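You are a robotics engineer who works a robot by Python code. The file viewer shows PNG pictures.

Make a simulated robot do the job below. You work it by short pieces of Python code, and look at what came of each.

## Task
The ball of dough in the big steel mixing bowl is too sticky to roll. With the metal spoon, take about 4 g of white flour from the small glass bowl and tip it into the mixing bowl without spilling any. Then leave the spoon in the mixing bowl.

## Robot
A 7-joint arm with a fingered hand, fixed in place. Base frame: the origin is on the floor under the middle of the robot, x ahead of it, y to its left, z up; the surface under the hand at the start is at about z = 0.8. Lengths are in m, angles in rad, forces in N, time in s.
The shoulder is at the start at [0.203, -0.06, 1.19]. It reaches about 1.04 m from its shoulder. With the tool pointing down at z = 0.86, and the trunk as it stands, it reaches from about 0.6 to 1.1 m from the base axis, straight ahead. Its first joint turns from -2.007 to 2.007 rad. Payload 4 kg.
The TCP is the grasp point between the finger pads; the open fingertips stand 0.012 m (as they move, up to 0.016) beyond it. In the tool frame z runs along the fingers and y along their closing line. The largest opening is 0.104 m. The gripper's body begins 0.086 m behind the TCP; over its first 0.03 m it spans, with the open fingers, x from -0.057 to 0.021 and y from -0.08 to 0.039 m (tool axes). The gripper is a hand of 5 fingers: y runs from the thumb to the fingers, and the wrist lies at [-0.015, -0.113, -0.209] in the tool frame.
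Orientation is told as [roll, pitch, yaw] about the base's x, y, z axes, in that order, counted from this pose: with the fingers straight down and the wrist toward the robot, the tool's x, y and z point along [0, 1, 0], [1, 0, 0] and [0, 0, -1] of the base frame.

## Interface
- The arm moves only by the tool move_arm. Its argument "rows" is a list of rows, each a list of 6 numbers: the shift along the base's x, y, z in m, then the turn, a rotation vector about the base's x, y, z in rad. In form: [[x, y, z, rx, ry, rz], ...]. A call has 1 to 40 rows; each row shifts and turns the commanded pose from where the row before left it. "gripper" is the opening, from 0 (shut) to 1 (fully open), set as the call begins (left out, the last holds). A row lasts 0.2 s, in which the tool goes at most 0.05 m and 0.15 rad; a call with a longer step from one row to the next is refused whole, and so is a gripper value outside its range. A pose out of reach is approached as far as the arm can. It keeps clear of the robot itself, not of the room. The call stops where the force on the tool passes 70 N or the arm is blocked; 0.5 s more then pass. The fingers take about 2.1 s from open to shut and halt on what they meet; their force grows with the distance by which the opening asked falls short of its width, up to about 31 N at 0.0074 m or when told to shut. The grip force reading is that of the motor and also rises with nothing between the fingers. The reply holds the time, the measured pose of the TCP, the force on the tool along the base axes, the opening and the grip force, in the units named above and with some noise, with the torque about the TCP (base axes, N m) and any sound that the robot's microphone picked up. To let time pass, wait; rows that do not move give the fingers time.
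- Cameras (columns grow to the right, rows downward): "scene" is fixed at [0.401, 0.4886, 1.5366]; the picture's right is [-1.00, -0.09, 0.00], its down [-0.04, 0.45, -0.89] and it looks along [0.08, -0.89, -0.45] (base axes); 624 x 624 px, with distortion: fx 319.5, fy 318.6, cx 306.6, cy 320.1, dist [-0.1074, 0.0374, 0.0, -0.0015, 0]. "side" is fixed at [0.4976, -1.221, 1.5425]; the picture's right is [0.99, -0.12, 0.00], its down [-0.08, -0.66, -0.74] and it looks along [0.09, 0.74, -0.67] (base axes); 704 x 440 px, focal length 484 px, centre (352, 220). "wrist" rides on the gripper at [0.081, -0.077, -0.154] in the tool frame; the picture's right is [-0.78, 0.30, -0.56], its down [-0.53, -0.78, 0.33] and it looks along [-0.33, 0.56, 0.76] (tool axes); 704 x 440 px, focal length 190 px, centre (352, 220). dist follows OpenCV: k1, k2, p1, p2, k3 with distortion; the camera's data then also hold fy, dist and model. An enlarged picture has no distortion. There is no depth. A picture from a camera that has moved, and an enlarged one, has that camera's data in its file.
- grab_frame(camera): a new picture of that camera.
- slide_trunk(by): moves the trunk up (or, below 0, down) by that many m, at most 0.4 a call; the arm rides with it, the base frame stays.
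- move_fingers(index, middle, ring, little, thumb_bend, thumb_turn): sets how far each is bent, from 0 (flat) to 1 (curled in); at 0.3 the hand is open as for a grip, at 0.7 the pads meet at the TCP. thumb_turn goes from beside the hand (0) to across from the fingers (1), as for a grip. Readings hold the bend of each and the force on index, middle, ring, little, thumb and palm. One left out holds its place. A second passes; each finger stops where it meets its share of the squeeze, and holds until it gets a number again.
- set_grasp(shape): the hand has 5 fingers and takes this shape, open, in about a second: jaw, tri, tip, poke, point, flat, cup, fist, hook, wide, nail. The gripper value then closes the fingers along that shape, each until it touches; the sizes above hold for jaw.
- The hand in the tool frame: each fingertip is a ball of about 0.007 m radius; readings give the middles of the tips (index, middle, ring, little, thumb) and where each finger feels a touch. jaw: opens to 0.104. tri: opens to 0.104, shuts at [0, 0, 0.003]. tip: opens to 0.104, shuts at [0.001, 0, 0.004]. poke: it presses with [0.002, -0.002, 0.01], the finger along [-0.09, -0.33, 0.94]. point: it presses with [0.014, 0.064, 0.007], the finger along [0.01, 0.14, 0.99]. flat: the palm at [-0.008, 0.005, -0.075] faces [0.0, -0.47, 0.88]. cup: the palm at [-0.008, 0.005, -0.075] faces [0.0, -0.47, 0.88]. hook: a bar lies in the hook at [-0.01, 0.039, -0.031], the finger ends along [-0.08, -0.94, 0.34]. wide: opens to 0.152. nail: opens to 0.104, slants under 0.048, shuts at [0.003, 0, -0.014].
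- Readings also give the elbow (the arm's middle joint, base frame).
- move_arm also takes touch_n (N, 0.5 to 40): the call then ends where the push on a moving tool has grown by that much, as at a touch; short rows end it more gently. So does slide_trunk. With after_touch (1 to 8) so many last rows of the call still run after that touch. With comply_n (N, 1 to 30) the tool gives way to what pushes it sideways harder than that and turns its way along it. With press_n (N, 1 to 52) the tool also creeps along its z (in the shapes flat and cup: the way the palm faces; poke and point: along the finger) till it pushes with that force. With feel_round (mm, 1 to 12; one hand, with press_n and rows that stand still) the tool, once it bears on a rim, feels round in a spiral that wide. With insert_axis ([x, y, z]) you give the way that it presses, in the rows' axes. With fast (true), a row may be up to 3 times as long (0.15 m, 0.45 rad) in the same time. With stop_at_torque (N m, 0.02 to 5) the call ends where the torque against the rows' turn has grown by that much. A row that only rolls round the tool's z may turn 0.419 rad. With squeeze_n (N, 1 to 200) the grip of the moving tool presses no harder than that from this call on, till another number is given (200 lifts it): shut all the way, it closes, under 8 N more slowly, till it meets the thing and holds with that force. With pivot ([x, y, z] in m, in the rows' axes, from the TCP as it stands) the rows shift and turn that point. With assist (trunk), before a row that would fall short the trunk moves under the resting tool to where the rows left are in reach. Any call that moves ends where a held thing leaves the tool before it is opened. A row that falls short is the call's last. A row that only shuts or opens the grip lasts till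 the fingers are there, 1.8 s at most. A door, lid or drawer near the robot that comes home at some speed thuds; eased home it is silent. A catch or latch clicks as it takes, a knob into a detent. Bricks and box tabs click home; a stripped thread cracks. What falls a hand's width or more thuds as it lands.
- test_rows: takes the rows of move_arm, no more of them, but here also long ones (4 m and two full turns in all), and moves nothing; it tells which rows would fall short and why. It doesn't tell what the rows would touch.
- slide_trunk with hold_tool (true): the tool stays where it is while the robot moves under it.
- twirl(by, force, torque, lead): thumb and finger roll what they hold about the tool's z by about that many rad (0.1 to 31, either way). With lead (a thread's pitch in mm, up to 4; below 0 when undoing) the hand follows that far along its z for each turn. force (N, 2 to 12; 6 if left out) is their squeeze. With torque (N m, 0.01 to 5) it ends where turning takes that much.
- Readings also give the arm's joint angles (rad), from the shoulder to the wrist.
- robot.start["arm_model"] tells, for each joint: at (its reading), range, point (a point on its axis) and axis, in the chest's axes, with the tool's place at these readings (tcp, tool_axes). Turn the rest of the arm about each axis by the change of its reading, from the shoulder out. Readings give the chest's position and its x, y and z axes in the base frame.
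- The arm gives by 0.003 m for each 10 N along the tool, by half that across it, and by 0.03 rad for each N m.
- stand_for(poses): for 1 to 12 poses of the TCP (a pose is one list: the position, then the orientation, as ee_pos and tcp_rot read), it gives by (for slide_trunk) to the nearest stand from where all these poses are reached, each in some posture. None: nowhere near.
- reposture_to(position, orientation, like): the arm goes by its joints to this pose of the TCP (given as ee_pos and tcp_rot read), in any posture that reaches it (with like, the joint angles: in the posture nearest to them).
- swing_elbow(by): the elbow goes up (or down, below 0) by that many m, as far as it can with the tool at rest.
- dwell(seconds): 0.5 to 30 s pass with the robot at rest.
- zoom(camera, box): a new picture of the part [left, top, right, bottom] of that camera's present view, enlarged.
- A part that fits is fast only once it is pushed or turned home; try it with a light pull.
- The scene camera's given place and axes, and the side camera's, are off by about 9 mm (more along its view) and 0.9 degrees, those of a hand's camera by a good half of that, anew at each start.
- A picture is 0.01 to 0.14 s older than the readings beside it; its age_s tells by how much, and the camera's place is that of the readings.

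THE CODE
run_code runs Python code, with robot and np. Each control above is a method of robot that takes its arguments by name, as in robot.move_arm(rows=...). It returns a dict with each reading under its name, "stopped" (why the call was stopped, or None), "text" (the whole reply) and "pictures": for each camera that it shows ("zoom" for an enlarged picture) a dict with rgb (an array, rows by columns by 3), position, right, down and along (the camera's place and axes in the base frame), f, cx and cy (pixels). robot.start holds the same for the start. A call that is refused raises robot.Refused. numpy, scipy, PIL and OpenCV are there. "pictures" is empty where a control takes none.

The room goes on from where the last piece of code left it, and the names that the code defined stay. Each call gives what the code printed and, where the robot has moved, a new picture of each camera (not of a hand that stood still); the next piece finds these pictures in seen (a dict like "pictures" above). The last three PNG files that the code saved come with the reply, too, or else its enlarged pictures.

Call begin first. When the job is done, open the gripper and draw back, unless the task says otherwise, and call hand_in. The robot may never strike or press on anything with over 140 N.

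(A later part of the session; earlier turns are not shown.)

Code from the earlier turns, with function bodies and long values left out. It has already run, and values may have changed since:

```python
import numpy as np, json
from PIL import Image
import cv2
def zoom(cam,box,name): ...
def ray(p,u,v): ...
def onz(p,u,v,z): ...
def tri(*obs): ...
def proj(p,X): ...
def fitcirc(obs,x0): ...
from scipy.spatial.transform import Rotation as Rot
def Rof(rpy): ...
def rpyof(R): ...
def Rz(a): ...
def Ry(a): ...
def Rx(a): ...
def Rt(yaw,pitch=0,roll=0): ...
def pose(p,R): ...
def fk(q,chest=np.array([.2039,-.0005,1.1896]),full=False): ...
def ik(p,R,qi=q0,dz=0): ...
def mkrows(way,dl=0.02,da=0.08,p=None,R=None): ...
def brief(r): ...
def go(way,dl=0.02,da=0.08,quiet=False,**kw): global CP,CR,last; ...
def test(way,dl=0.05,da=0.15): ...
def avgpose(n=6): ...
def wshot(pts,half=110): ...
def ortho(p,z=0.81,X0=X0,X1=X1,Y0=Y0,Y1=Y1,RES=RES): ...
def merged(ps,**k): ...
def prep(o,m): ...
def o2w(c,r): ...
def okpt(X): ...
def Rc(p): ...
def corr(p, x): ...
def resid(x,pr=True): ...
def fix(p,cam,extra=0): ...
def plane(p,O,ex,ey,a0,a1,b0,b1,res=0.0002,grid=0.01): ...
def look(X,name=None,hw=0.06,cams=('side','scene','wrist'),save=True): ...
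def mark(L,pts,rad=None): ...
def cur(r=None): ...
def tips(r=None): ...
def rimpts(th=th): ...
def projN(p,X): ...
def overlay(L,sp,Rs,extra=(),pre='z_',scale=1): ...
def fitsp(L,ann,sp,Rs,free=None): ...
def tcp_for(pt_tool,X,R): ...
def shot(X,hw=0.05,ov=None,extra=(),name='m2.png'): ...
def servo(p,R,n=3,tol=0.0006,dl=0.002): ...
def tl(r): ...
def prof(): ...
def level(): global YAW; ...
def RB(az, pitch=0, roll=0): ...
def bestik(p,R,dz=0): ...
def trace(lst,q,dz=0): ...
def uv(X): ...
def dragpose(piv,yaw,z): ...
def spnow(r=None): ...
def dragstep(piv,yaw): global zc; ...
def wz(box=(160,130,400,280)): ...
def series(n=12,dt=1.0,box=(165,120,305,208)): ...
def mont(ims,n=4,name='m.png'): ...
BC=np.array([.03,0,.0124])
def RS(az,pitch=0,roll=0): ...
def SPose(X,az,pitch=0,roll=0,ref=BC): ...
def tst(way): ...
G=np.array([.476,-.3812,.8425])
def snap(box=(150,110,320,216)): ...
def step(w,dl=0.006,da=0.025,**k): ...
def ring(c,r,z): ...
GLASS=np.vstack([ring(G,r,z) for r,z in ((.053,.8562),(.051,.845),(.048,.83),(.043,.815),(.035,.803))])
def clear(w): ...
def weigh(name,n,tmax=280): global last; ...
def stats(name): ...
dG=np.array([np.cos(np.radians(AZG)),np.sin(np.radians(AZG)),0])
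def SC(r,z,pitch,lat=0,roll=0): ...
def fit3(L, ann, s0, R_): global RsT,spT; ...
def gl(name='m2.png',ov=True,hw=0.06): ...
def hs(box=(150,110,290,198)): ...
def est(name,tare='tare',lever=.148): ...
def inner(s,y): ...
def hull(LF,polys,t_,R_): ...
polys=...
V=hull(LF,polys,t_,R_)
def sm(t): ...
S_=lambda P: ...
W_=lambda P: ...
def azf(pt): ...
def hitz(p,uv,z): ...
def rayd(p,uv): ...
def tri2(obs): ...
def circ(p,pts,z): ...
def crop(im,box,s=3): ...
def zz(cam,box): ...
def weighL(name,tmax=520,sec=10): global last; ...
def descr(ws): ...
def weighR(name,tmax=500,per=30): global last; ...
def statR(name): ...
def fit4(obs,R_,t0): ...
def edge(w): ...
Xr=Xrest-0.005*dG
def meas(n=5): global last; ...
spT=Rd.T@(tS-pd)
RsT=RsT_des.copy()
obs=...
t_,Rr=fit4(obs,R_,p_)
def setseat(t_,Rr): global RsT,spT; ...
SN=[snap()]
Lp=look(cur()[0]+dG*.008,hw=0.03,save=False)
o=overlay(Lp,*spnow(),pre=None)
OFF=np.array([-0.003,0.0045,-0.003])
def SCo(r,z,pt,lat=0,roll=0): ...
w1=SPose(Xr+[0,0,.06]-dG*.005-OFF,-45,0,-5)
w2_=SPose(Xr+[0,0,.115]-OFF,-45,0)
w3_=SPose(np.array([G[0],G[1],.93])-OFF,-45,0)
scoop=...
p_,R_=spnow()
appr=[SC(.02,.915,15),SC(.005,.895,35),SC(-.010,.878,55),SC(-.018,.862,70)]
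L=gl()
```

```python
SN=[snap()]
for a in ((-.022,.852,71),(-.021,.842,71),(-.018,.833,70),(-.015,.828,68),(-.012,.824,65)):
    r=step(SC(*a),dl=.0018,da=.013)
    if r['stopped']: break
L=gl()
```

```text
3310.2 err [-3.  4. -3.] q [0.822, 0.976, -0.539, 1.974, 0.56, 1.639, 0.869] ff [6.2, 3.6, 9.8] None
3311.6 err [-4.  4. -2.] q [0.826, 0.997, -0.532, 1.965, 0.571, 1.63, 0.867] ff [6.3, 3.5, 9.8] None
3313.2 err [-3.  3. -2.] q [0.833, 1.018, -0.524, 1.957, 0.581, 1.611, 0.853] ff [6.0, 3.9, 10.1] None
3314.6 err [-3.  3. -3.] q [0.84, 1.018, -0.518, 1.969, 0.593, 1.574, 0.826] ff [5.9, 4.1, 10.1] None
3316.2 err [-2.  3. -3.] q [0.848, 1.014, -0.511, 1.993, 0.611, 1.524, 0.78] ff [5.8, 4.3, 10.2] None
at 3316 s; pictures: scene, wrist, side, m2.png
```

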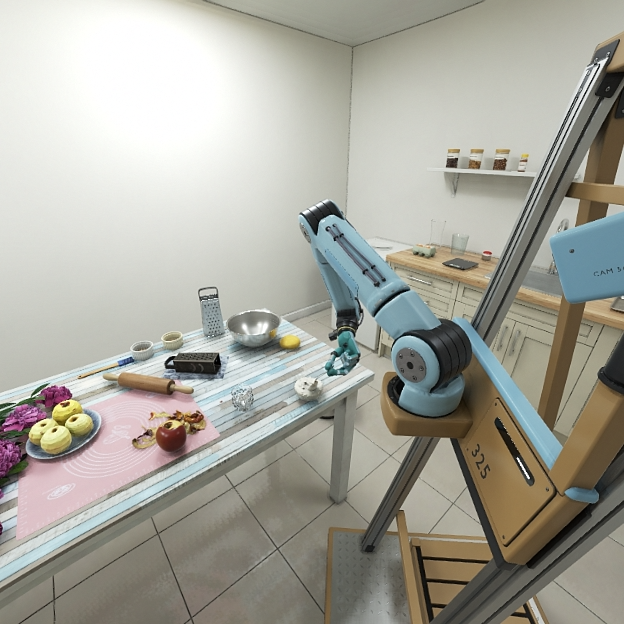

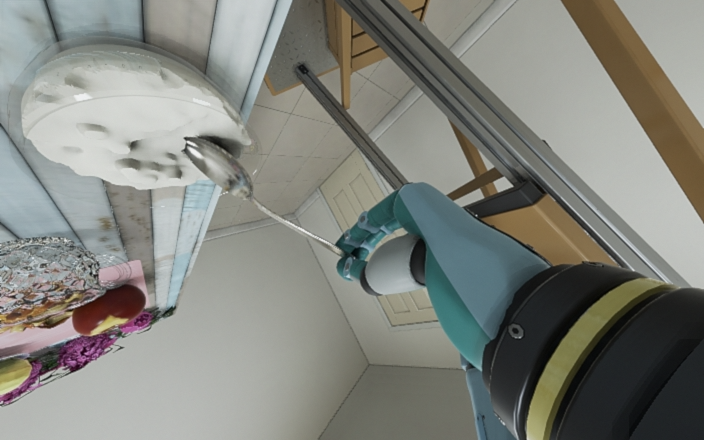

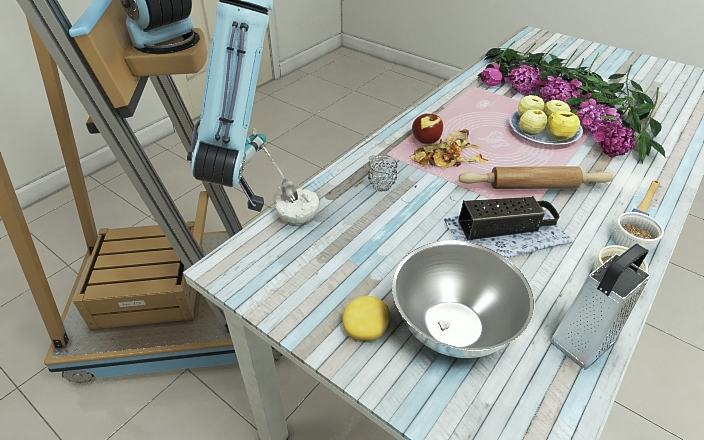

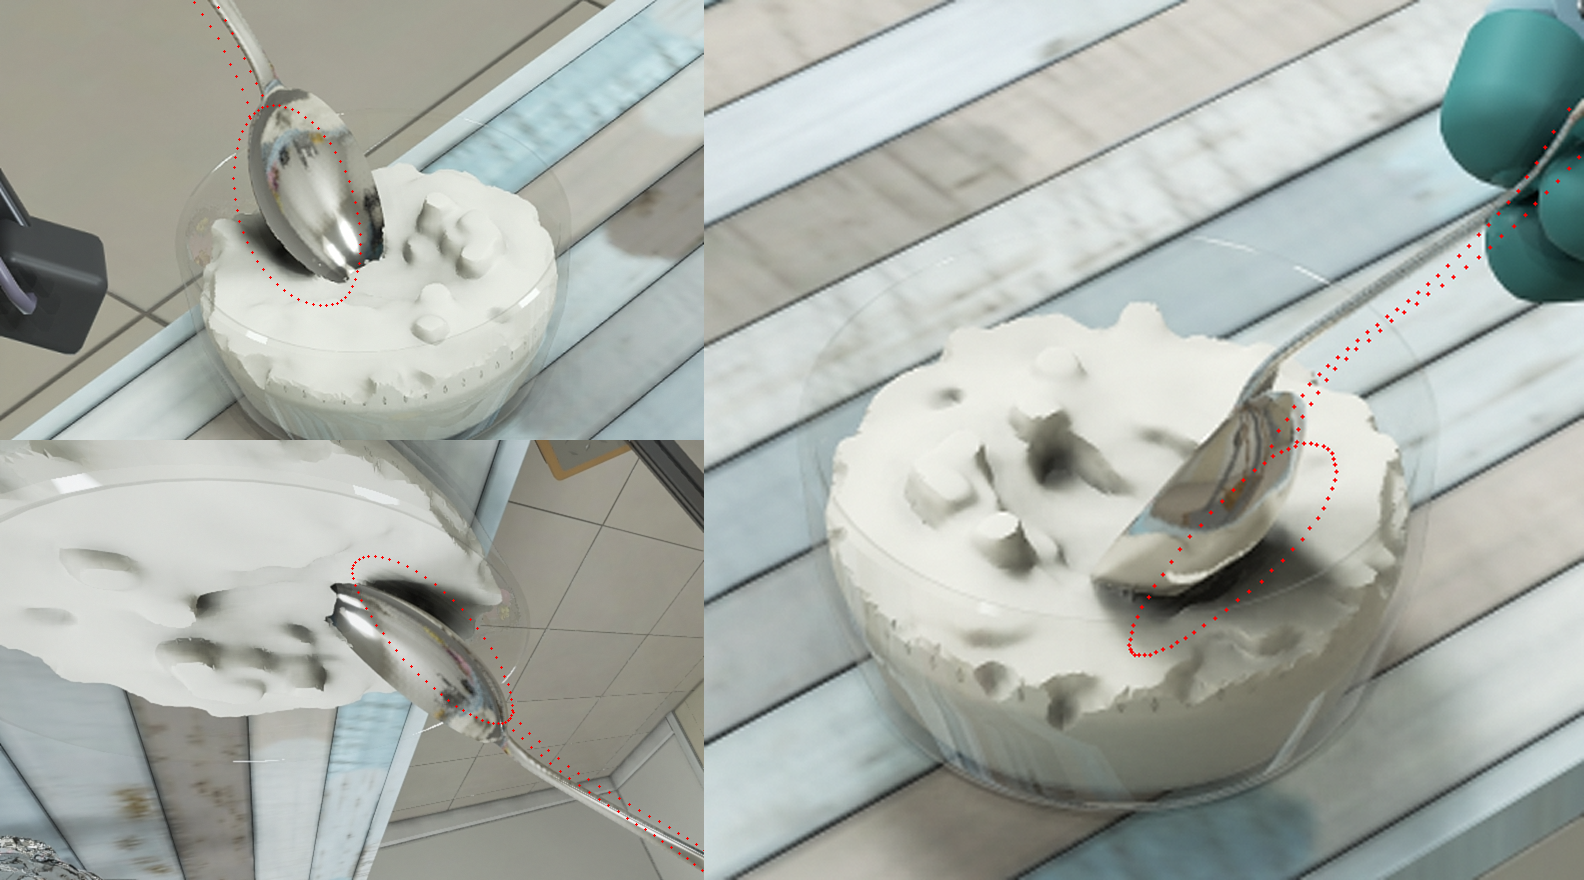

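```python
p_,R_=spnow()
ann={'side':{'rim':np.array([(248,150),(258,205),(290,250),(335,280),(384,235),(372,175),(345,125),(305,93),(255,110)],float),'neck':np.array([272,88.])},
 'scene':{'rim':np.array(S_([(1095,575),(1135,515),(1190,448),(1230,408),(1290,392),(1305,420)])),'neck':np.array(S_([(1255,390)])[0])},
 'wrist':{'rim':np.array(W_([(333,586),(345,635),(395,688),(450,725),(400,602),(450,642),(490,690)]),float),'neck':np.array(W_([(502,737)])[0],float)}}
seat_free=(spT.copy(),RsT.copy())
t_,Rr=fit3(L,ann,None,R_)
o=overlay(L,t_,Rr,pre=None)
Image.fromarray(np.hstack([np.vstack([o['side'],o['wrist']]),cv2.resize(o['scene'],(880,880),interpolation=cv2.INTER_CUBIC)])).save('m2.png')
seat_push=(spT.copy(),RsT.copy()); print(seat_push)
spT,RsT=seat_free
print('glass profile'); 
for z in (.806,.81,.815,.82,.83,.84,.85):
    m=np.abs(GLASS[:,2]-z)<.002; print(z,np.linalg.norm(GLASS[m,:2]-G[:2],axis=1).max().round(4) if m.any() else None)
```

```text
rms 0.8 dx [-0.0012 -0.0002  0.0027] az,pitch,roll [-43.3  61.2   0.6] tip tool [ 0.1601  0.0096 -0.0016] tip r,lat,z [-0.0079  0.0031  0.8304]
(array([0.1584, 0.0222, 0.0002]), array([[-0.9912, -0.0342,  0.1282],
       [-0.1318,  0.1409, -0.9812],
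       [ 0.0155, -0.9894, -0.1442]]))
glass profile
0.806 None
0.81 None
0.815 0.043
0.82 None
0.83 0.048
0.84 None
0.85 None
at 3316 s; pictures: m2.png
```

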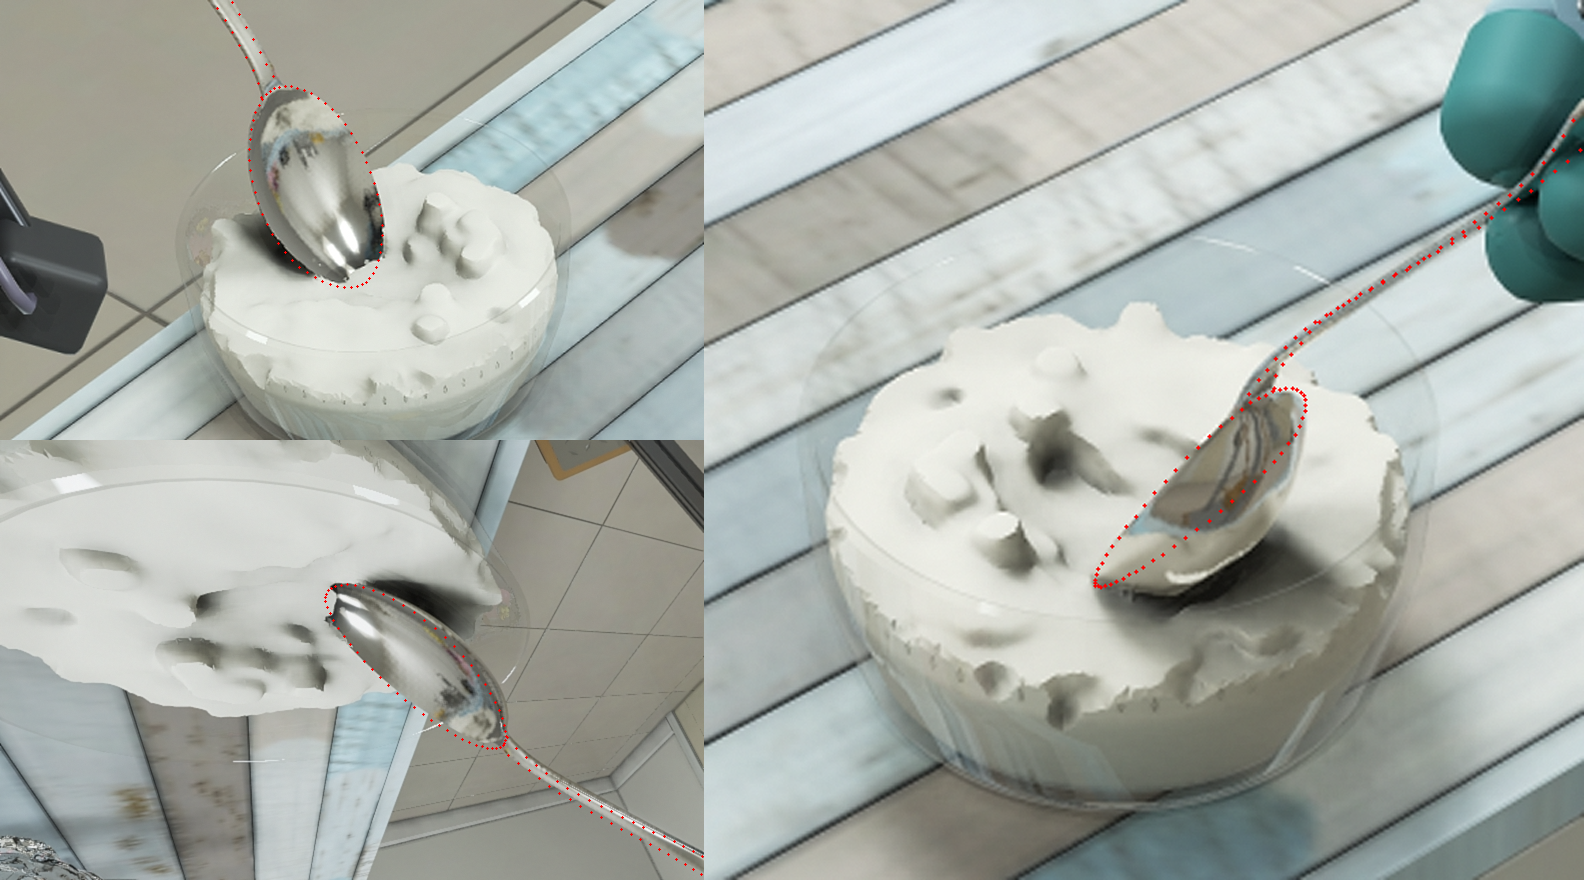

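```python
spT,RsT=seat_push
OFF=np.array([-0.0025,0.0033,-0.003])
seg=[SCo(*a,lat=.002) for a in ((-.004,.825,58),(.003,.822,53),(.010,.821,47))]
for w in seg: print(clear((w[0]+OFF,w[1])))
for w in seg:
    r=step(w,dl=.0018,da=.013)
    if r['stopped']: break
L=gl()
```

```text
{'hs': 271, 'hg': 82, 'ho': 221, 'hz': np.float64(0.906), 'han_s': 351, 'bowl_s': 327, 'han_g': 26, 'bowl_g': 16}
{'hs': 275, 'hg': 74, 'ho': 220, 'hz': np.float64(0.893), 'han_s': 349, 'bowl_s': 321, 'han_g': 23, 'bowl_g': 19}
{'hs': 282, 'hg': 67, 'ho': 221, 'hz': np.float64(0.879), 'han_s': 348, 'bowl_s': 315, 'han_g': 22, 'bowl_g': 21}
3320.7 err [-4.  4. -2.] q [0.869, 1.019, -0.497, 2.023, 0.656, 1.473, 0.737] ff [5.4, 4.6, 10.4] None
3322.7 err [-3.  4. -4.] q [0.892, 1.019, -0.48, 2.053, 0.693, 1.396, 0.654] ff [5.4, 4.7, 10.4] None
3325.1 err [-3.  3. -4.] q [0.911, 1.018, -0.471, 2.091, 0.745, 1.307, 0.545] ff [6.3, 3.8, 9.8] None
at 3325 s; pictures: scene, wrist, side, m2.png
```

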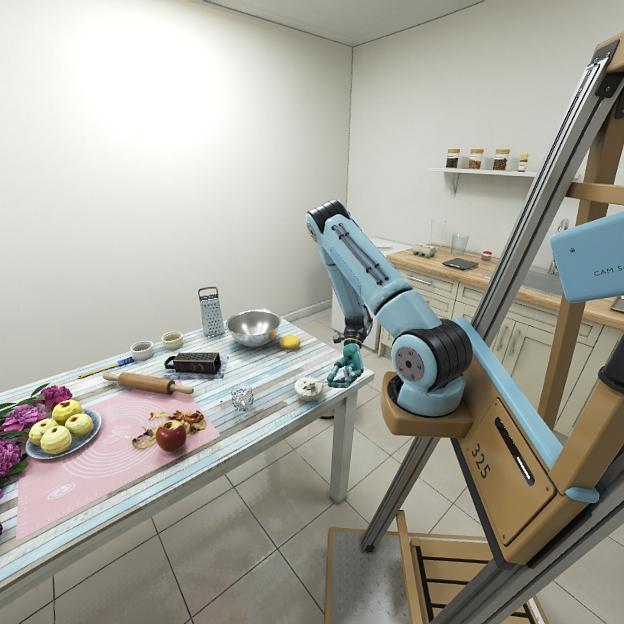

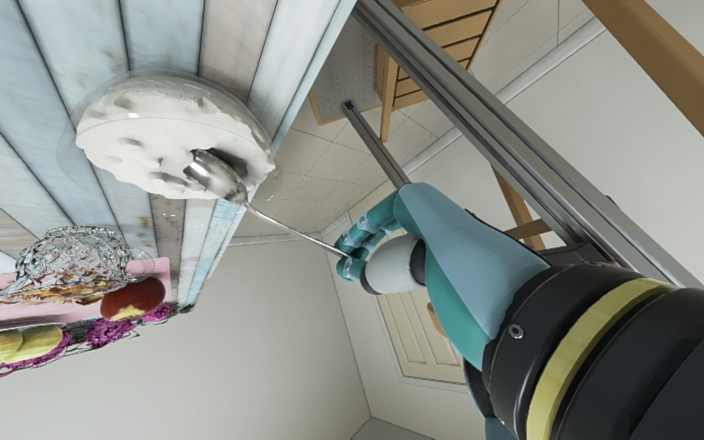

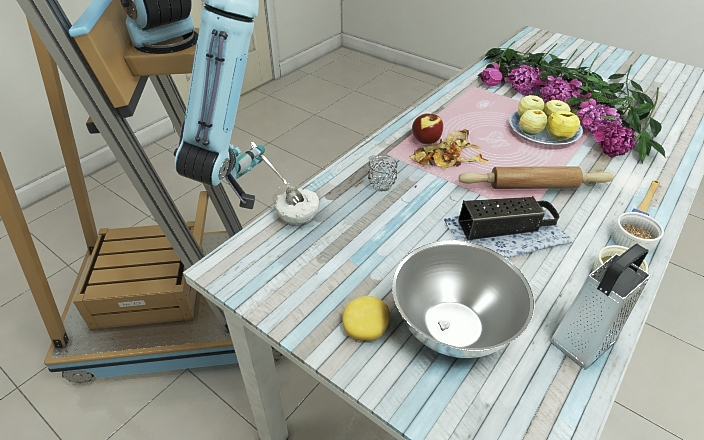

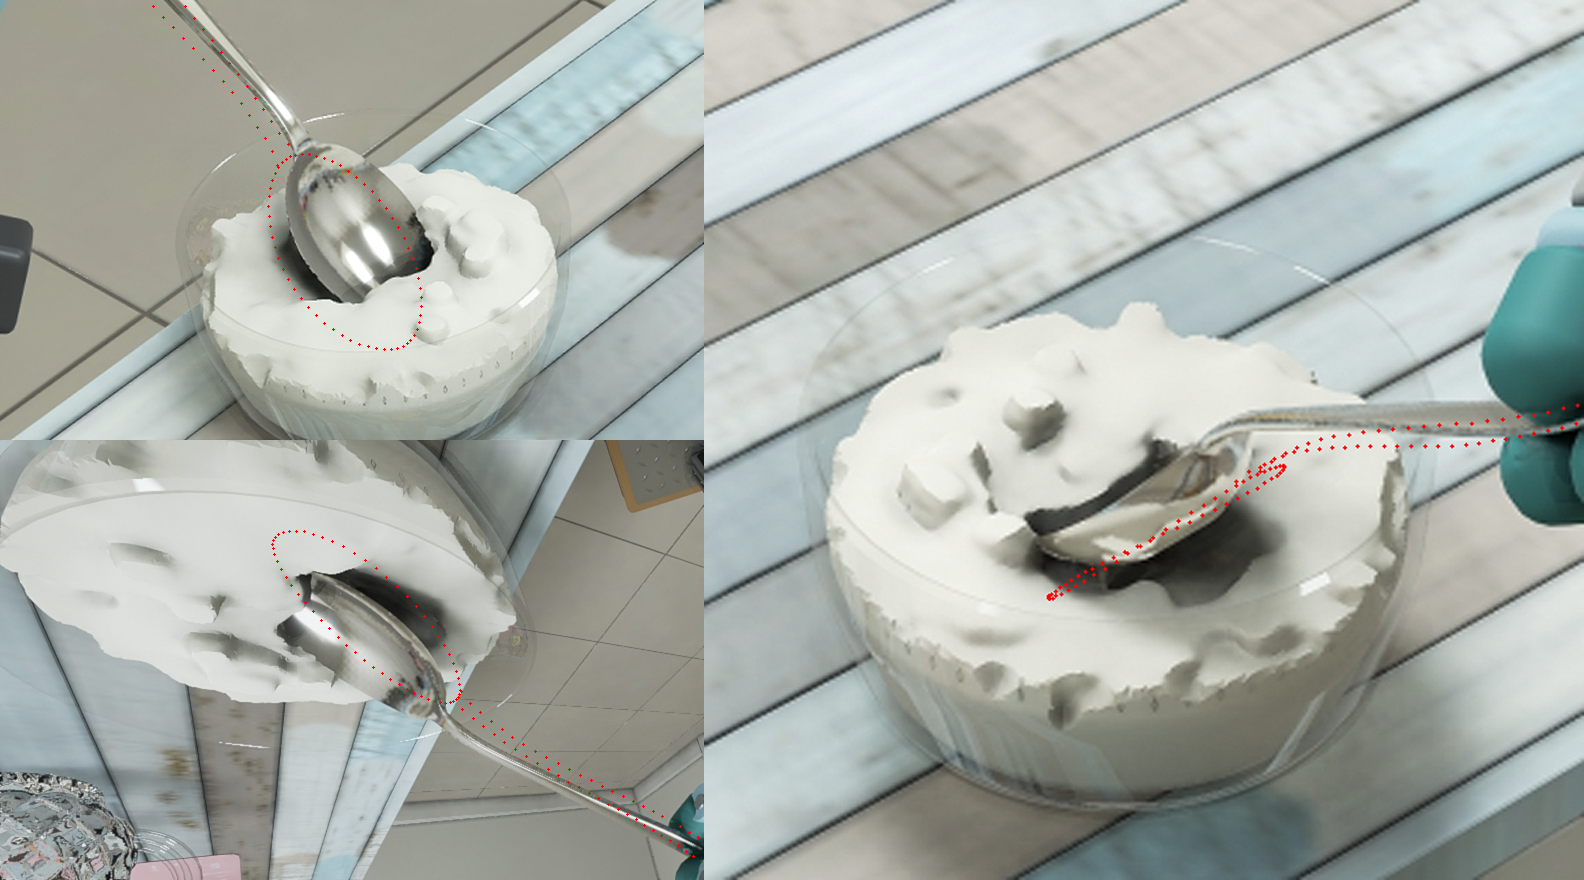

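```python
seg=[SCo(*a,lat=.001) for a in ((.015,.819,44),(.020,.818,41))]
for w in seg: print(clear((w[0]+OFF,w[1])))
for w in seg:
    r=step(w,dl=.0018,da=.013)
    if r['stopped']: break
L=gl()
```

```text
{'hs': 284, 'hg': 62, 'ho': 220, 'hz': np.float64(0.87), 'han_s': 345, 'bowl_s': 311, 'han_g': 20, 'bowl_g': 24}
{'hs': 285, 'hg': 57, 'ho': 219, 'hz': np.float64(0.862), 'han_s': 343, 'bowl_s': 306, 'han_g': 19, 'bowl_g': 21}
3329.2 err [-3.  3. -3.] q [0.927, 1.019, -0.457, 2.101, 0.771, 1.267, 0.492] ff [6.6, 4.3, 10.7] None
3330.7 err [-4.  3. -4.] q [0.948, 1.026, -0.44, 2.11, 0.798, 1.229, 0.436] ff [6.2, 4.4, 10.7] None
at 3331 s; pictures: scene, wrist, side, m2.png
```

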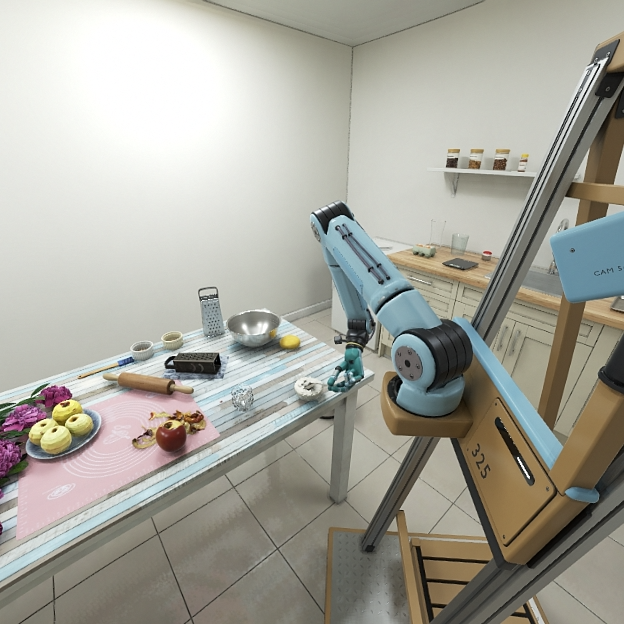

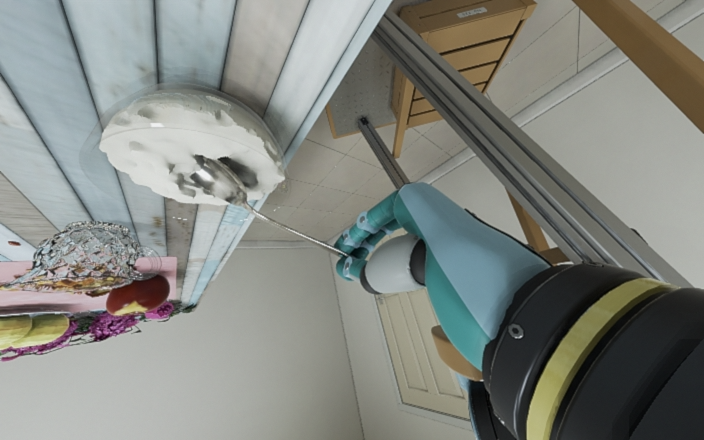

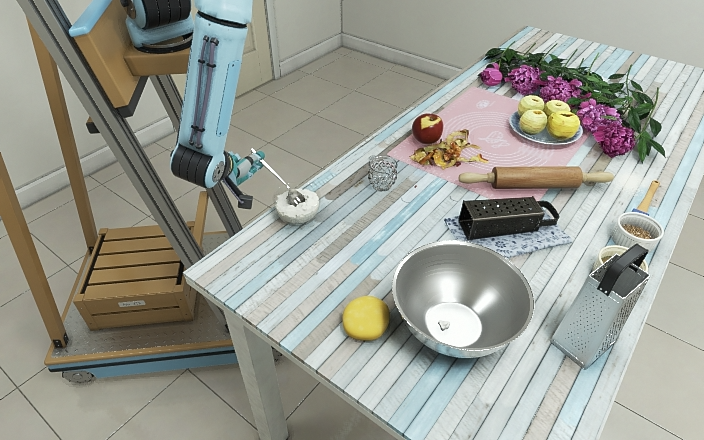

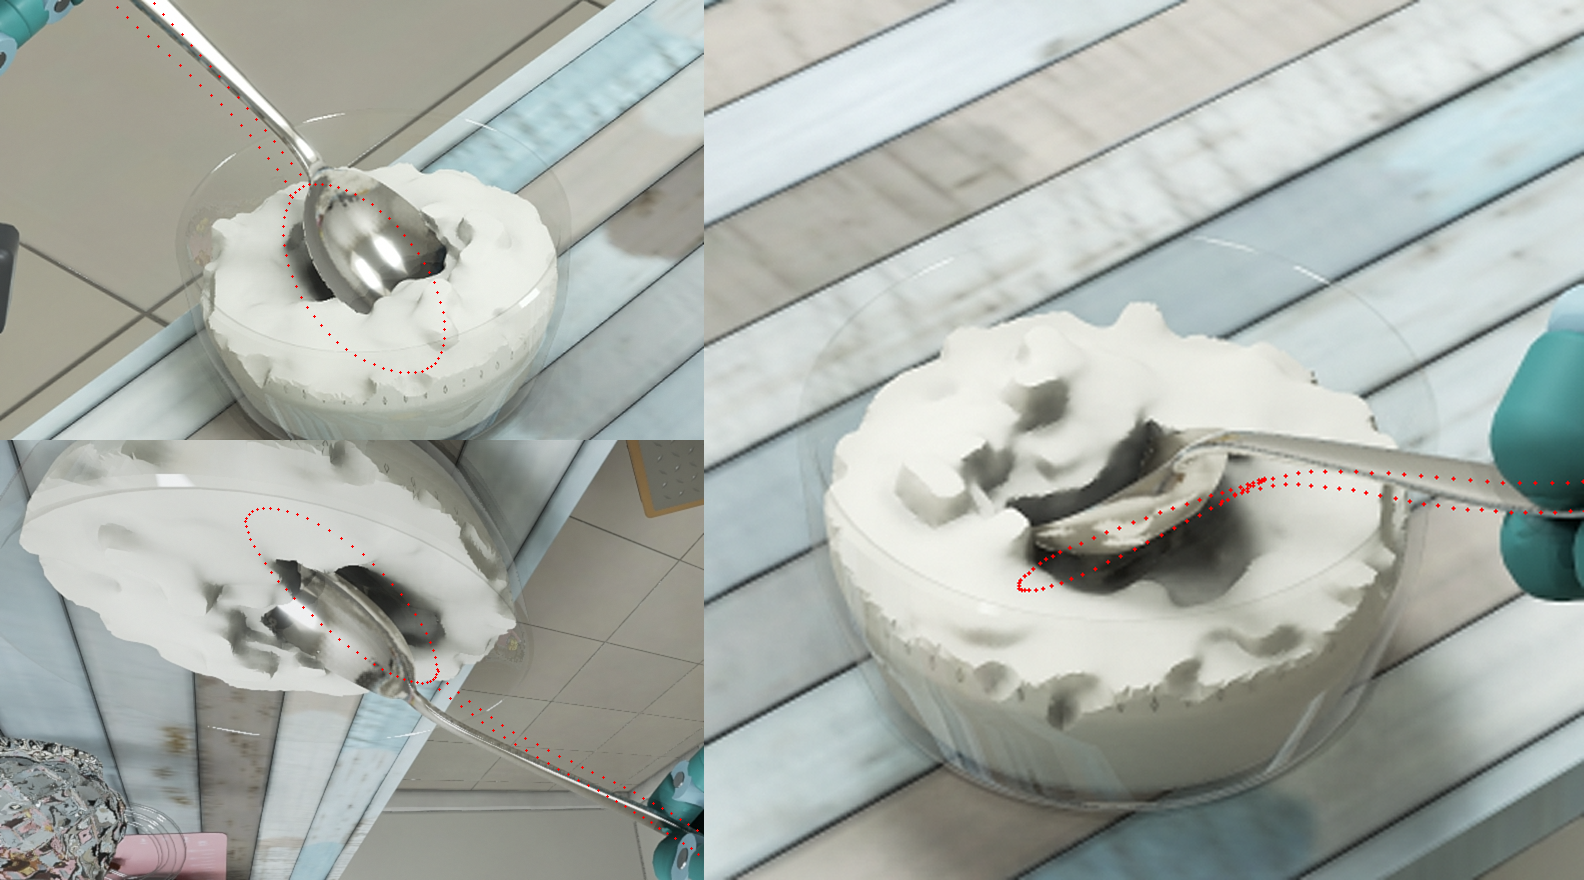

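```python
seg=[SCo(*a) for a in ((.022,.826,35),(.024,.838,26),(.025,.853,16),(.025,.871,4))]
spT,RsT=seat_free
seg+=[SCo(.025,.880,-2),SCo(.025,.895,-6)]
for w in seg: print(clear((w[0]+OFF,w[1])))
for w in seg:
    r=step(w,dl=.0018,da=.013)
    if r['stopped']: break
last=robot.dwell(seconds=2)
p_,R_=spnow();L=shot(p_+R_@[.02,0,.0],hw=0.05,ov=(p_,R_))
```

```text
{'hs': 297, 'hg': 59, 'ho': 225, 'hz': np.float64(0.857), 'han_s': 346, 'bowl_s': 309, 'han_g': 11, 'bowl_g': 19}
{'hs': 316, 'hg': 60, 'ho': 231, 'hz': np.float64(0.847), 'han_s': 347, 'bowl_s': 302, 'han_g': 10, 'bowl_g': 22}
{'hs': 337, 'hg': 62, 'ho': 237, 'hz': np.float64(0.838), 'han_s': 347, 'bowl_s': 295, 'han_g': 11, 'bowl_g': 22}
{'hs': 358, 'hg': 61, 'ho': 241, 'hz': np.float64(0.82), 'han_s': 347, 'bowl_s': 289, 'han_g': 13, 'bowl_g': 23}
{'hs': 380, 'hg': 60, 'ho': 244, 'hz': np.float64(0.805), 'han_s': 351, 'bowl_s': 290, 'han_g': 21, 'bowl_g': 27}
{'hs': 388, 'hg': 55, 'ho': 242, 'hz': np.float64(0.806), 'han_s': 350, 'bowl_s': 290, 'han_g': 30, 'bowl_g': 36}
3335.7 err [-2.  5. -4.] q [0.986, 1.012, -0.415, 2.162, 0.85, 1.145, 0.312] ff [6.5, 4.8, 11.1] None
3338.6 err [-3.  5. -5.] q [1.061, 1.004, -0.365, 2.224, 0.942, 1.035, 0.11] ff [7.1, 3.9, 10.8] None
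3341.8 err [-3.  4. -3.] q [1.164, 1.005, -0.295, 2.281, 1.072, 0.934, -0.152] ff [7.8, 3.6, 11.0] None
3345.6 err [-3.  6. -3.] q [1.285, 1.04, -0.218, 2.323, 1.244, 0.866, -0.496] ff [7.9, 3.4, 11.2] None
3349.0 err [-4.  6. -4.] q [1.384, 1.059, -0.162, 2.368, 1.405, 0.829, -0.822] ff [7.7, 3.5, 11.0] None
3350.4 err [-6.  5. -4.] q [1.415, 1.059, -0.147, 2.382, 1.445, 0.841, -0.913] ff [7.7, 3.8, 11.3] None
at 3352 s; pictures: scene, wrist, side, m2.png
```

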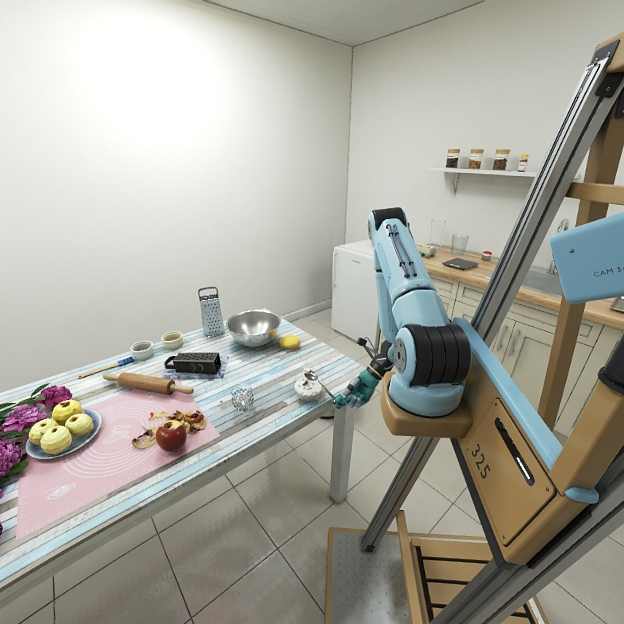

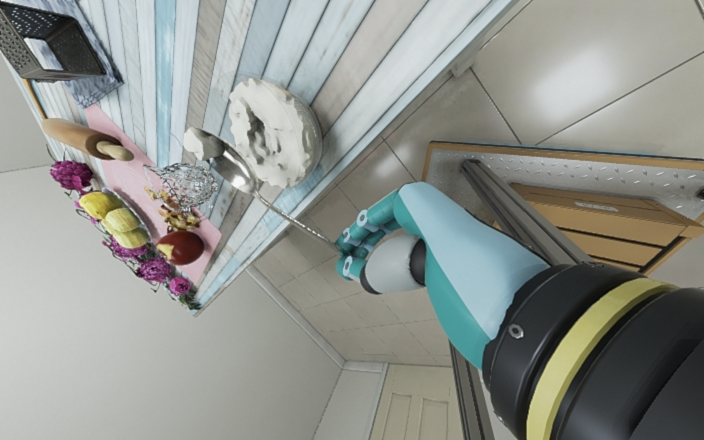

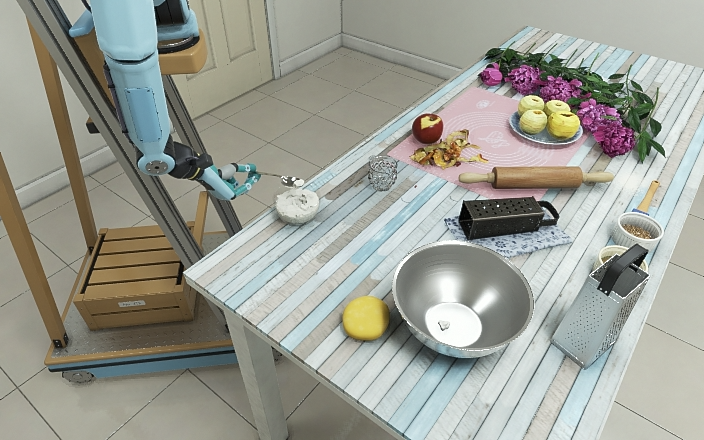

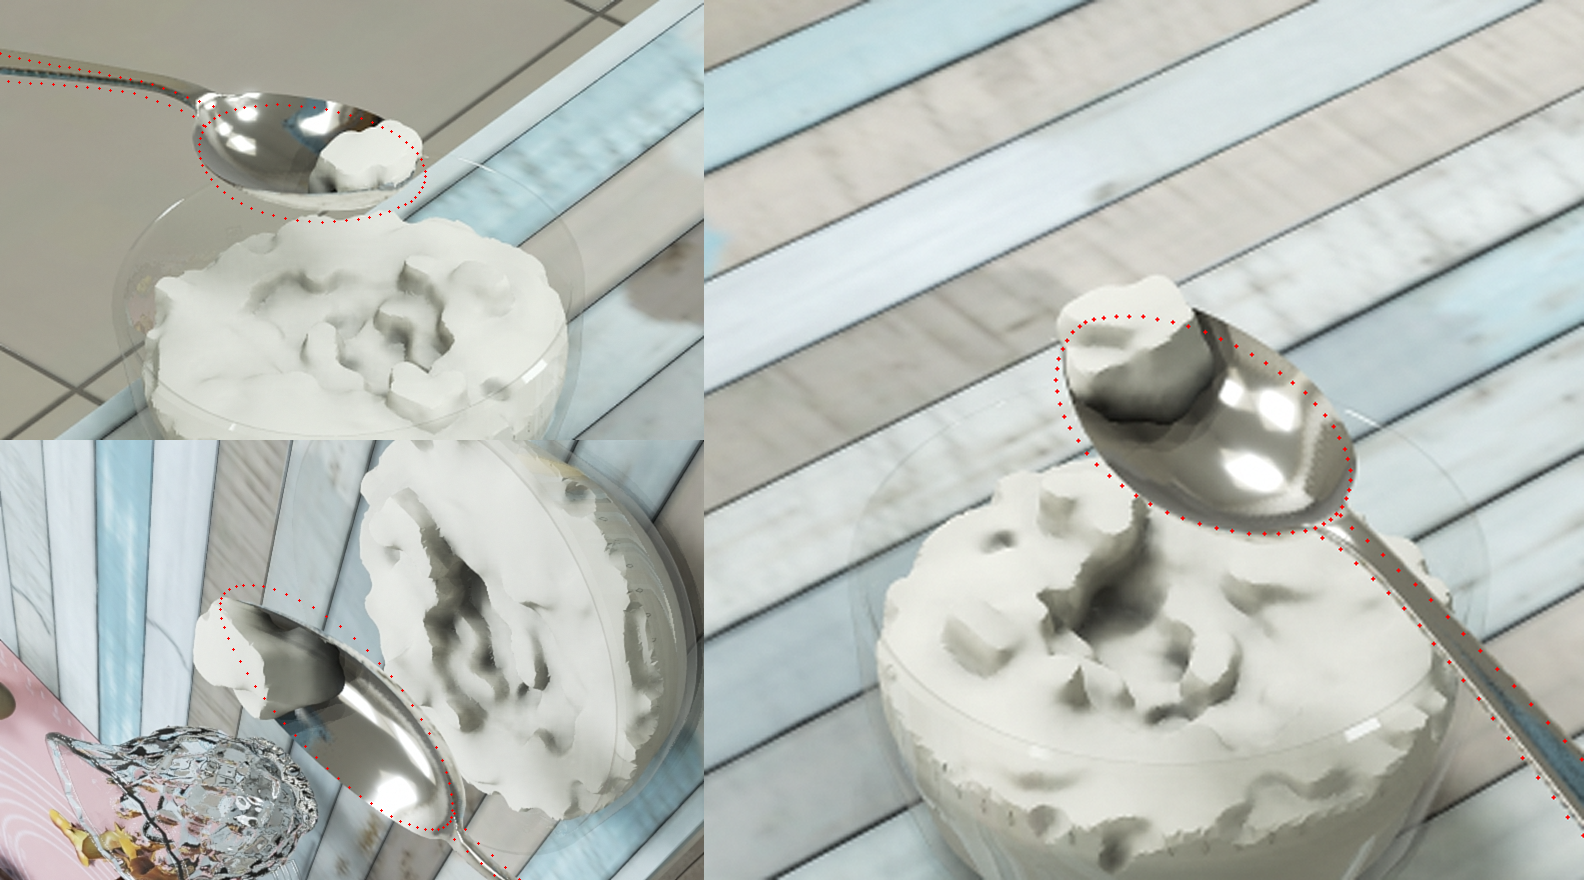

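```python
ann={'side':{'rim':np.array([(193,140),(205,168),(250,187),(310,194),(380,188),(370,113),(300,97),(240,93)],float),'neck':np.array([203,101.])},
 'scene':{'rim':np.array(S_([(1070,398),(1110,465),(1180,512),(1260,533),(1320,522),(1357,460),(1320,390),(1260,340),(1205,312)])),'neck':np.array(S_([(1333,525)])[0])},
 'wrist':{'rim':np.array(W_([(222,603),(290,735),(340,785),(400,826),(300,620),(380,672),(435,735)]),float),'neck':np.array(W_([(458,828)])[0],float)}}
t_,Rr=fit3(L,ann,None,R_); print(spT,RsT)
LF2=look(t_+Rr@[.015,0,.016],hw=0.025,save=False); t2_,R2_=t_,Rr
o=overlay(LF2,t_,Rr,pre=None)
Image.fromarray(np.hstack([np.vstack([o['side'],o['wrist']]),cv2.resize(o['scene'],(880,880),interpolation=cv2.INTER_CUBIC)])).save('m2.png')
for k,v in LF2.items(): print(k,((t_-v['position'])@v['along'])/v['f']*1e3)
print(polys)
```

```text
rms 0.89 dx [-0.0007  0.0001 -0.0017] az,pitch,roll [-45.1  -7.5   2.5] tip tool [ 0.161   0.0186 -0.0019] tip r,lat,z [ 0.0198 -0.0003  0.8964]
[ 0.1589  0.0311 -0.0002] [[-0.9849 -0.046   0.1671]
 [-0.1717  0.1271 -0.9769]
 [ 0.0237 -0.9908 -0.1331]]
side 0.13587188443794634
scene 0.23717533842530522
wrist 0.1201640061873414
{'side': [(274, 298), (274, 270), (287, 228), (305, 209), (350, 200), (380, 180), (397, 172), (405, 160), (425, 154), (445, 160), (470, 185), (490, 200), (498, 220), (495, 250), (490, 285), (465, 315), (425, 335), (375, 340), (300, 330)], 'scene': [(246, 308), (246, 290), (258, 265), (271, 254), (286, 254), (301, 250), (324, 253), (336, 270), (356, 280), (361, 293), (374, 297), (378, 320), (368, 342), (346, 352), (318, 358), (306, 375), (291, 385), (261, 362), (248, 335)], 'wrist': [(237, 52), (200, 68), (175, 95), (177, 115), (192, 130), (175, 160), (176, 185), (205, 220), (238, 250), (265, 263), (300, 260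), (330, 288), (380, 288), (420, 282), (448, 272), (447, 245), (430, 215), (435, 188), (452, 172), (470, 145), (400, 90), (330, 65), (275, 55), (255, 55)]}
at 3352 s; pictures: m2.png
```

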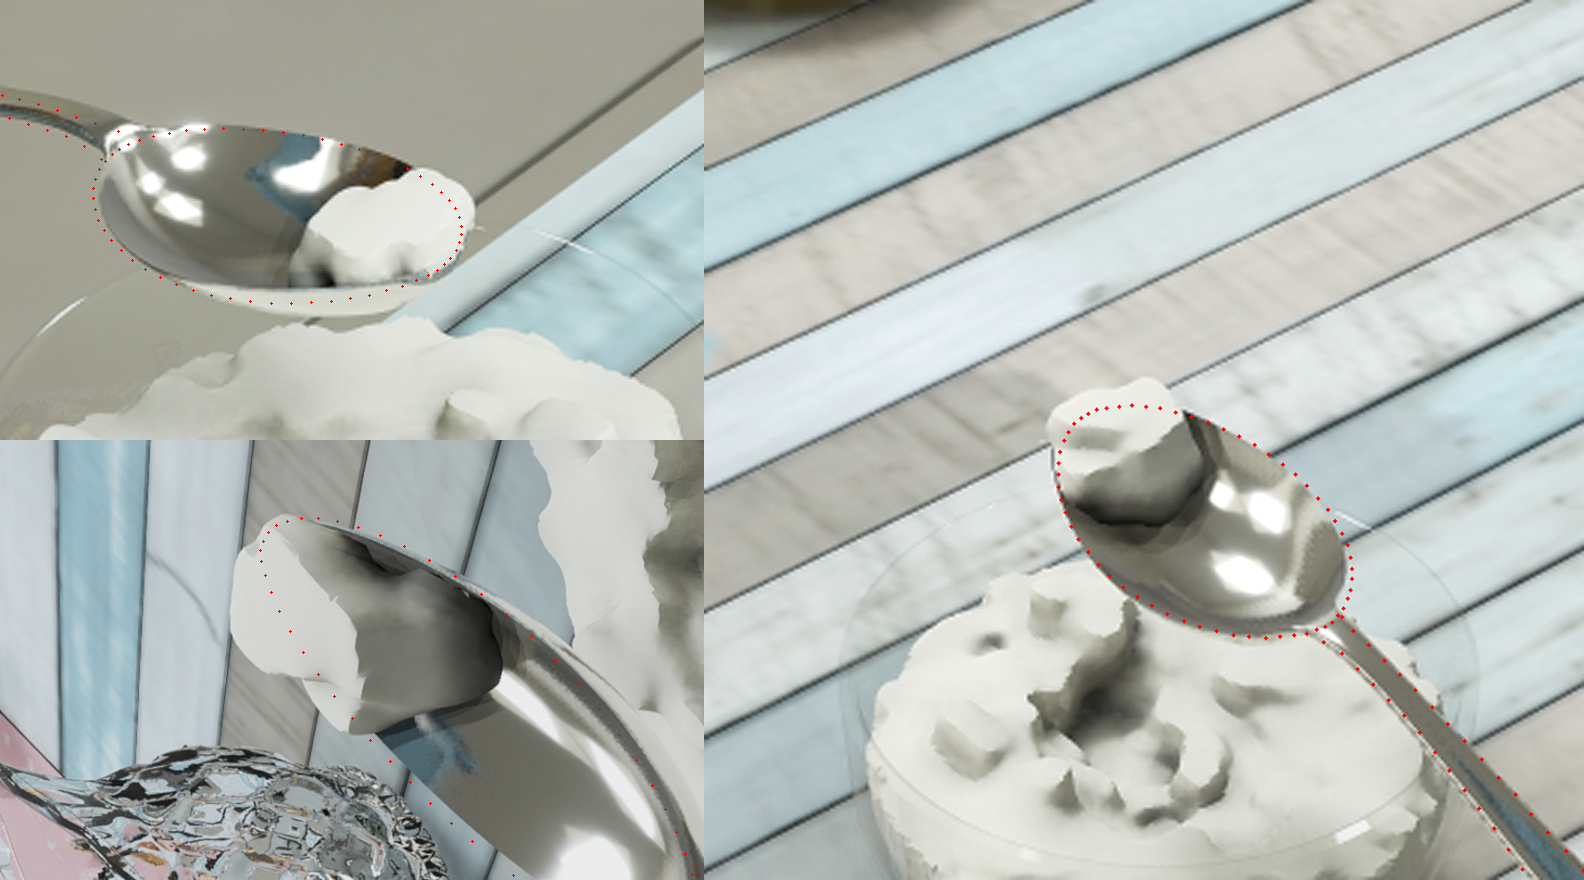

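```python
polys2={'side':[(290,285),(292,260),(308,218),(340,190),(360,186),(375,189),(400,178),(418,168),(440,173),(465,190),(475,212),(470,235),(462,262),(440,290),(400,315),(340,320),(300,310)],
'scene':S_([(1047,435),(1055,408),(1080,392),(1115,388),(1145,377),(1165,383),(1180,410),(1192,435),(1206,455),(1200,480),(1175,512),(1150,526),(1110,526),(1075,512),(1060,490),(1055,460)]),
'wrist':W_([(285,514),(260,525),(235,560),(231,630),(255,662),(300,680),(325,715),(355,735),(400,722),(450,705),(498,687),(503,660),(495,620),(505,595),(430,550),(350,520)])}
V2=hull(LF2,polys2,t2_,R2_)
print('first',len(V)*.125e-3,V.mean(0),V.min(0),V.max(0))
SN=[snap()]
weighR('load2A',tmax=500)
SN.append(snap()); brief(last)
Lp=look(cur()[0]+dG*.008,hw=0.03,save=False);o=overlay(Lp,*spnow(),pre=None)
Image.fromarray(np.hstack([np.vstack([o['side'],o['wrist']]),cv2.resize(o['scene'],(880,880),interpolation=cv2.INTER_CUBIC)])).save('m1.png')
Image.fromarray(np.hstack(SN)).save('m3.png')
```

```text
hull ml 5.3555 centroid [ 0.012  -0.0001  0.0135] min [-0.0005 -0.0155  0.003 ] max [0.024 0.013 0.025]
first 9.308875 [0.0144 0.0009 0.0142] [-0.0005 -0.017   0.003 ] [0.0305 0.018  0.0275]
load2A 570 Fmean,Finst,T,fing [0.4777 0.5058 0.0433 0.4019] se white [0.0092 0.0203 0.0009 0.0074] se groups [0.0109 0.0215 0.0009 0.0281] Tdir 44.0
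t 3669.5 pos [0.375, -0.285, 0.8608] rot [1.078, 1.186, -1.256] F [-0.3, 0.6, -0.2] T [-0.01, 0.05, 0.0] w 0.0001 ff [6.5, 2.6, 0.0, 0.0, 8.9, 0.1] stopped None
   > touch: [[0.0097, 0.0003, 0.0032], [-0.0064, -0.0026, 0.0029], -, -, [-0.0002, -0.0032, 0.0034]]
   > joints allow a turn about the tool's z of: [3.491, -1.396]
at 3669 s; pictures: scene, wrist, side, m1.png, m3.png
```

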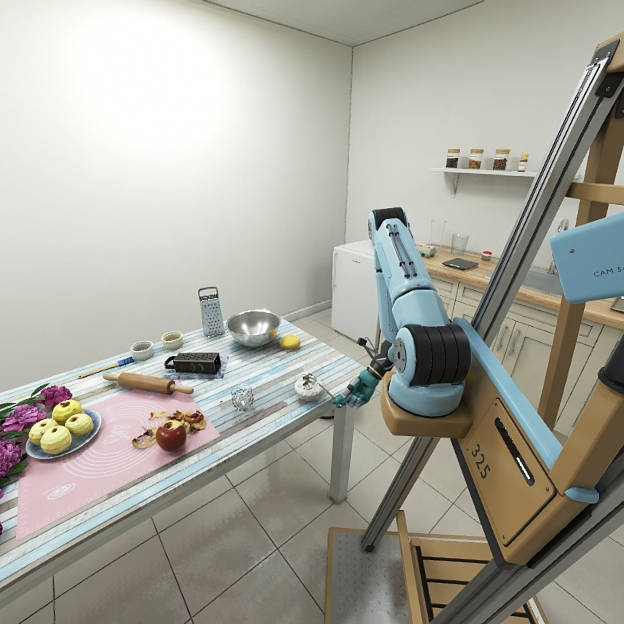

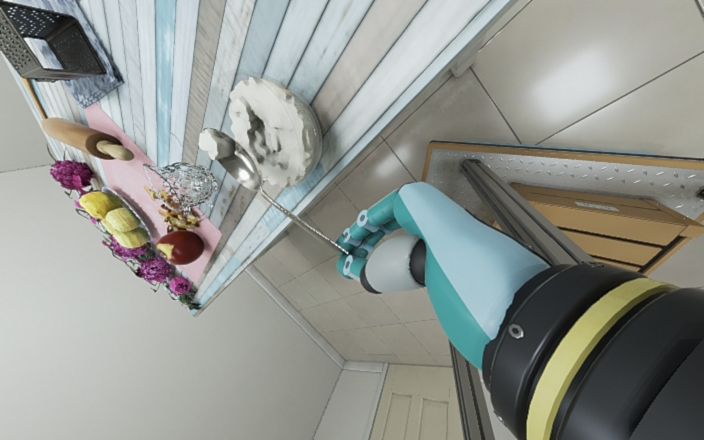

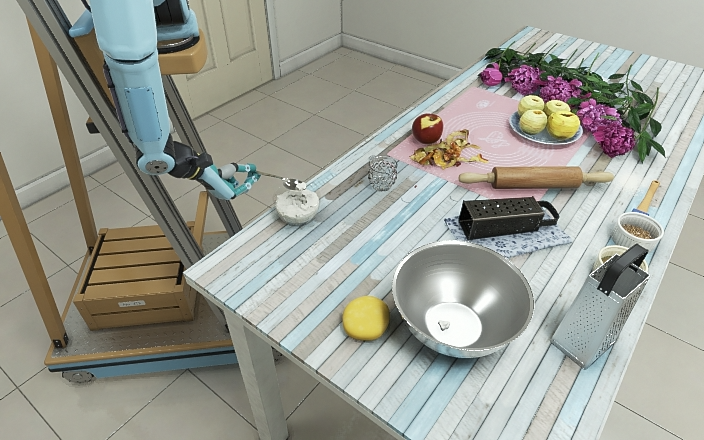

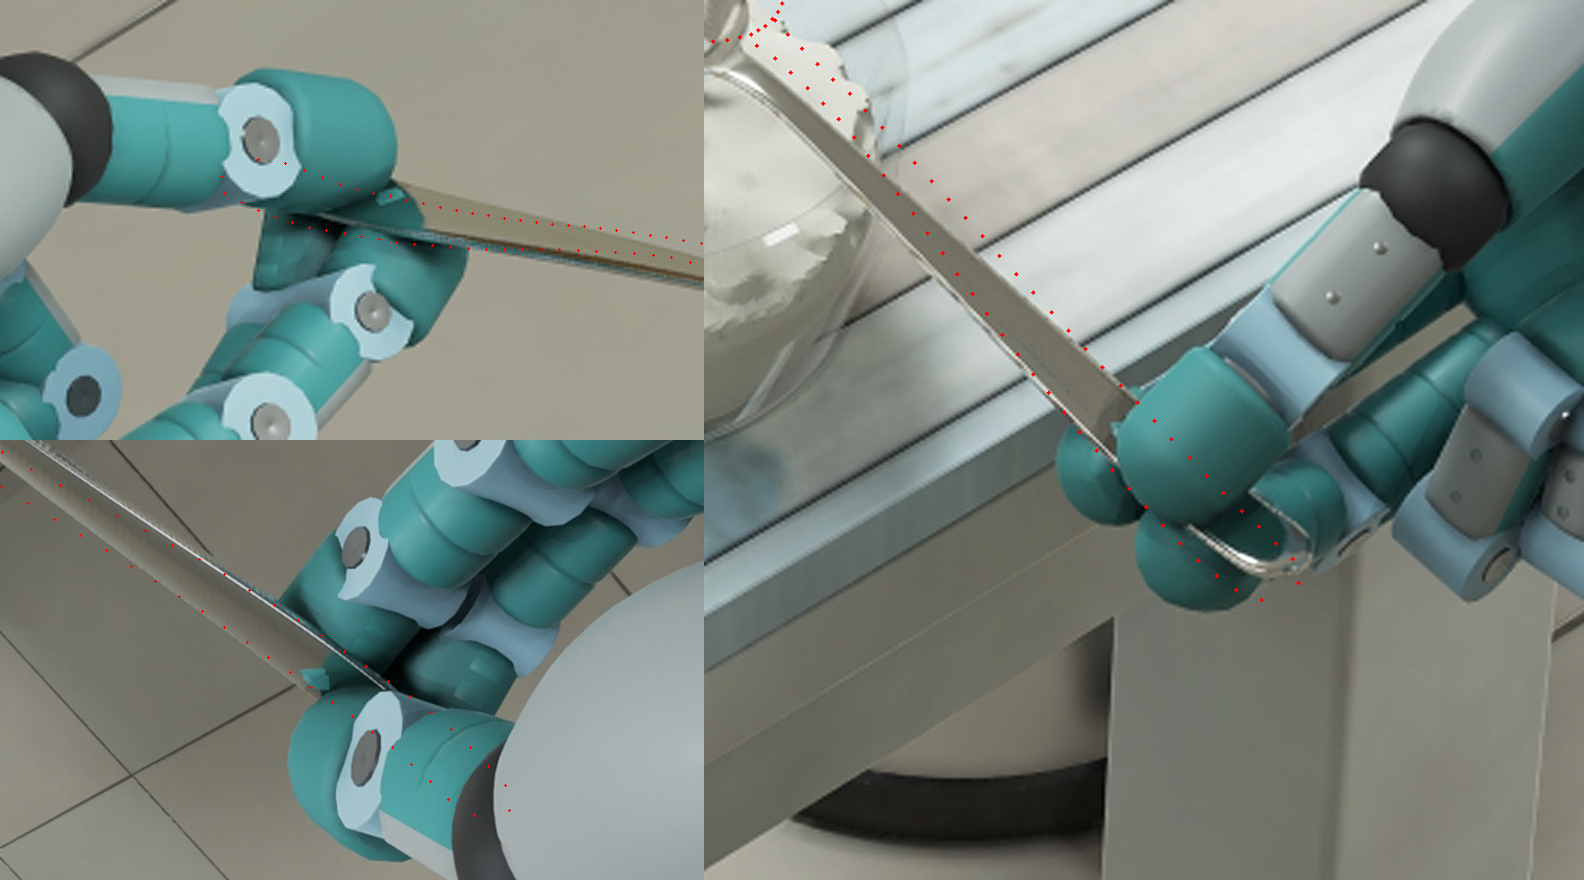

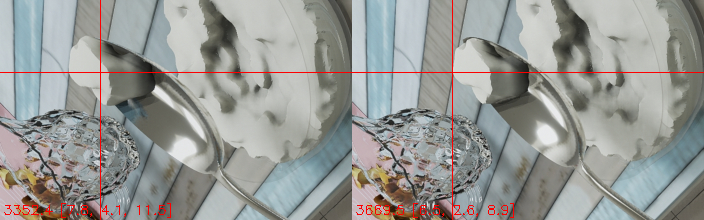

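```python
p_,R_=spnow();L=shot(p_+R_@BC,hw=0.06,ov=(p_,R_))
```

```text
at 3669 s; pictures: m2.png
```

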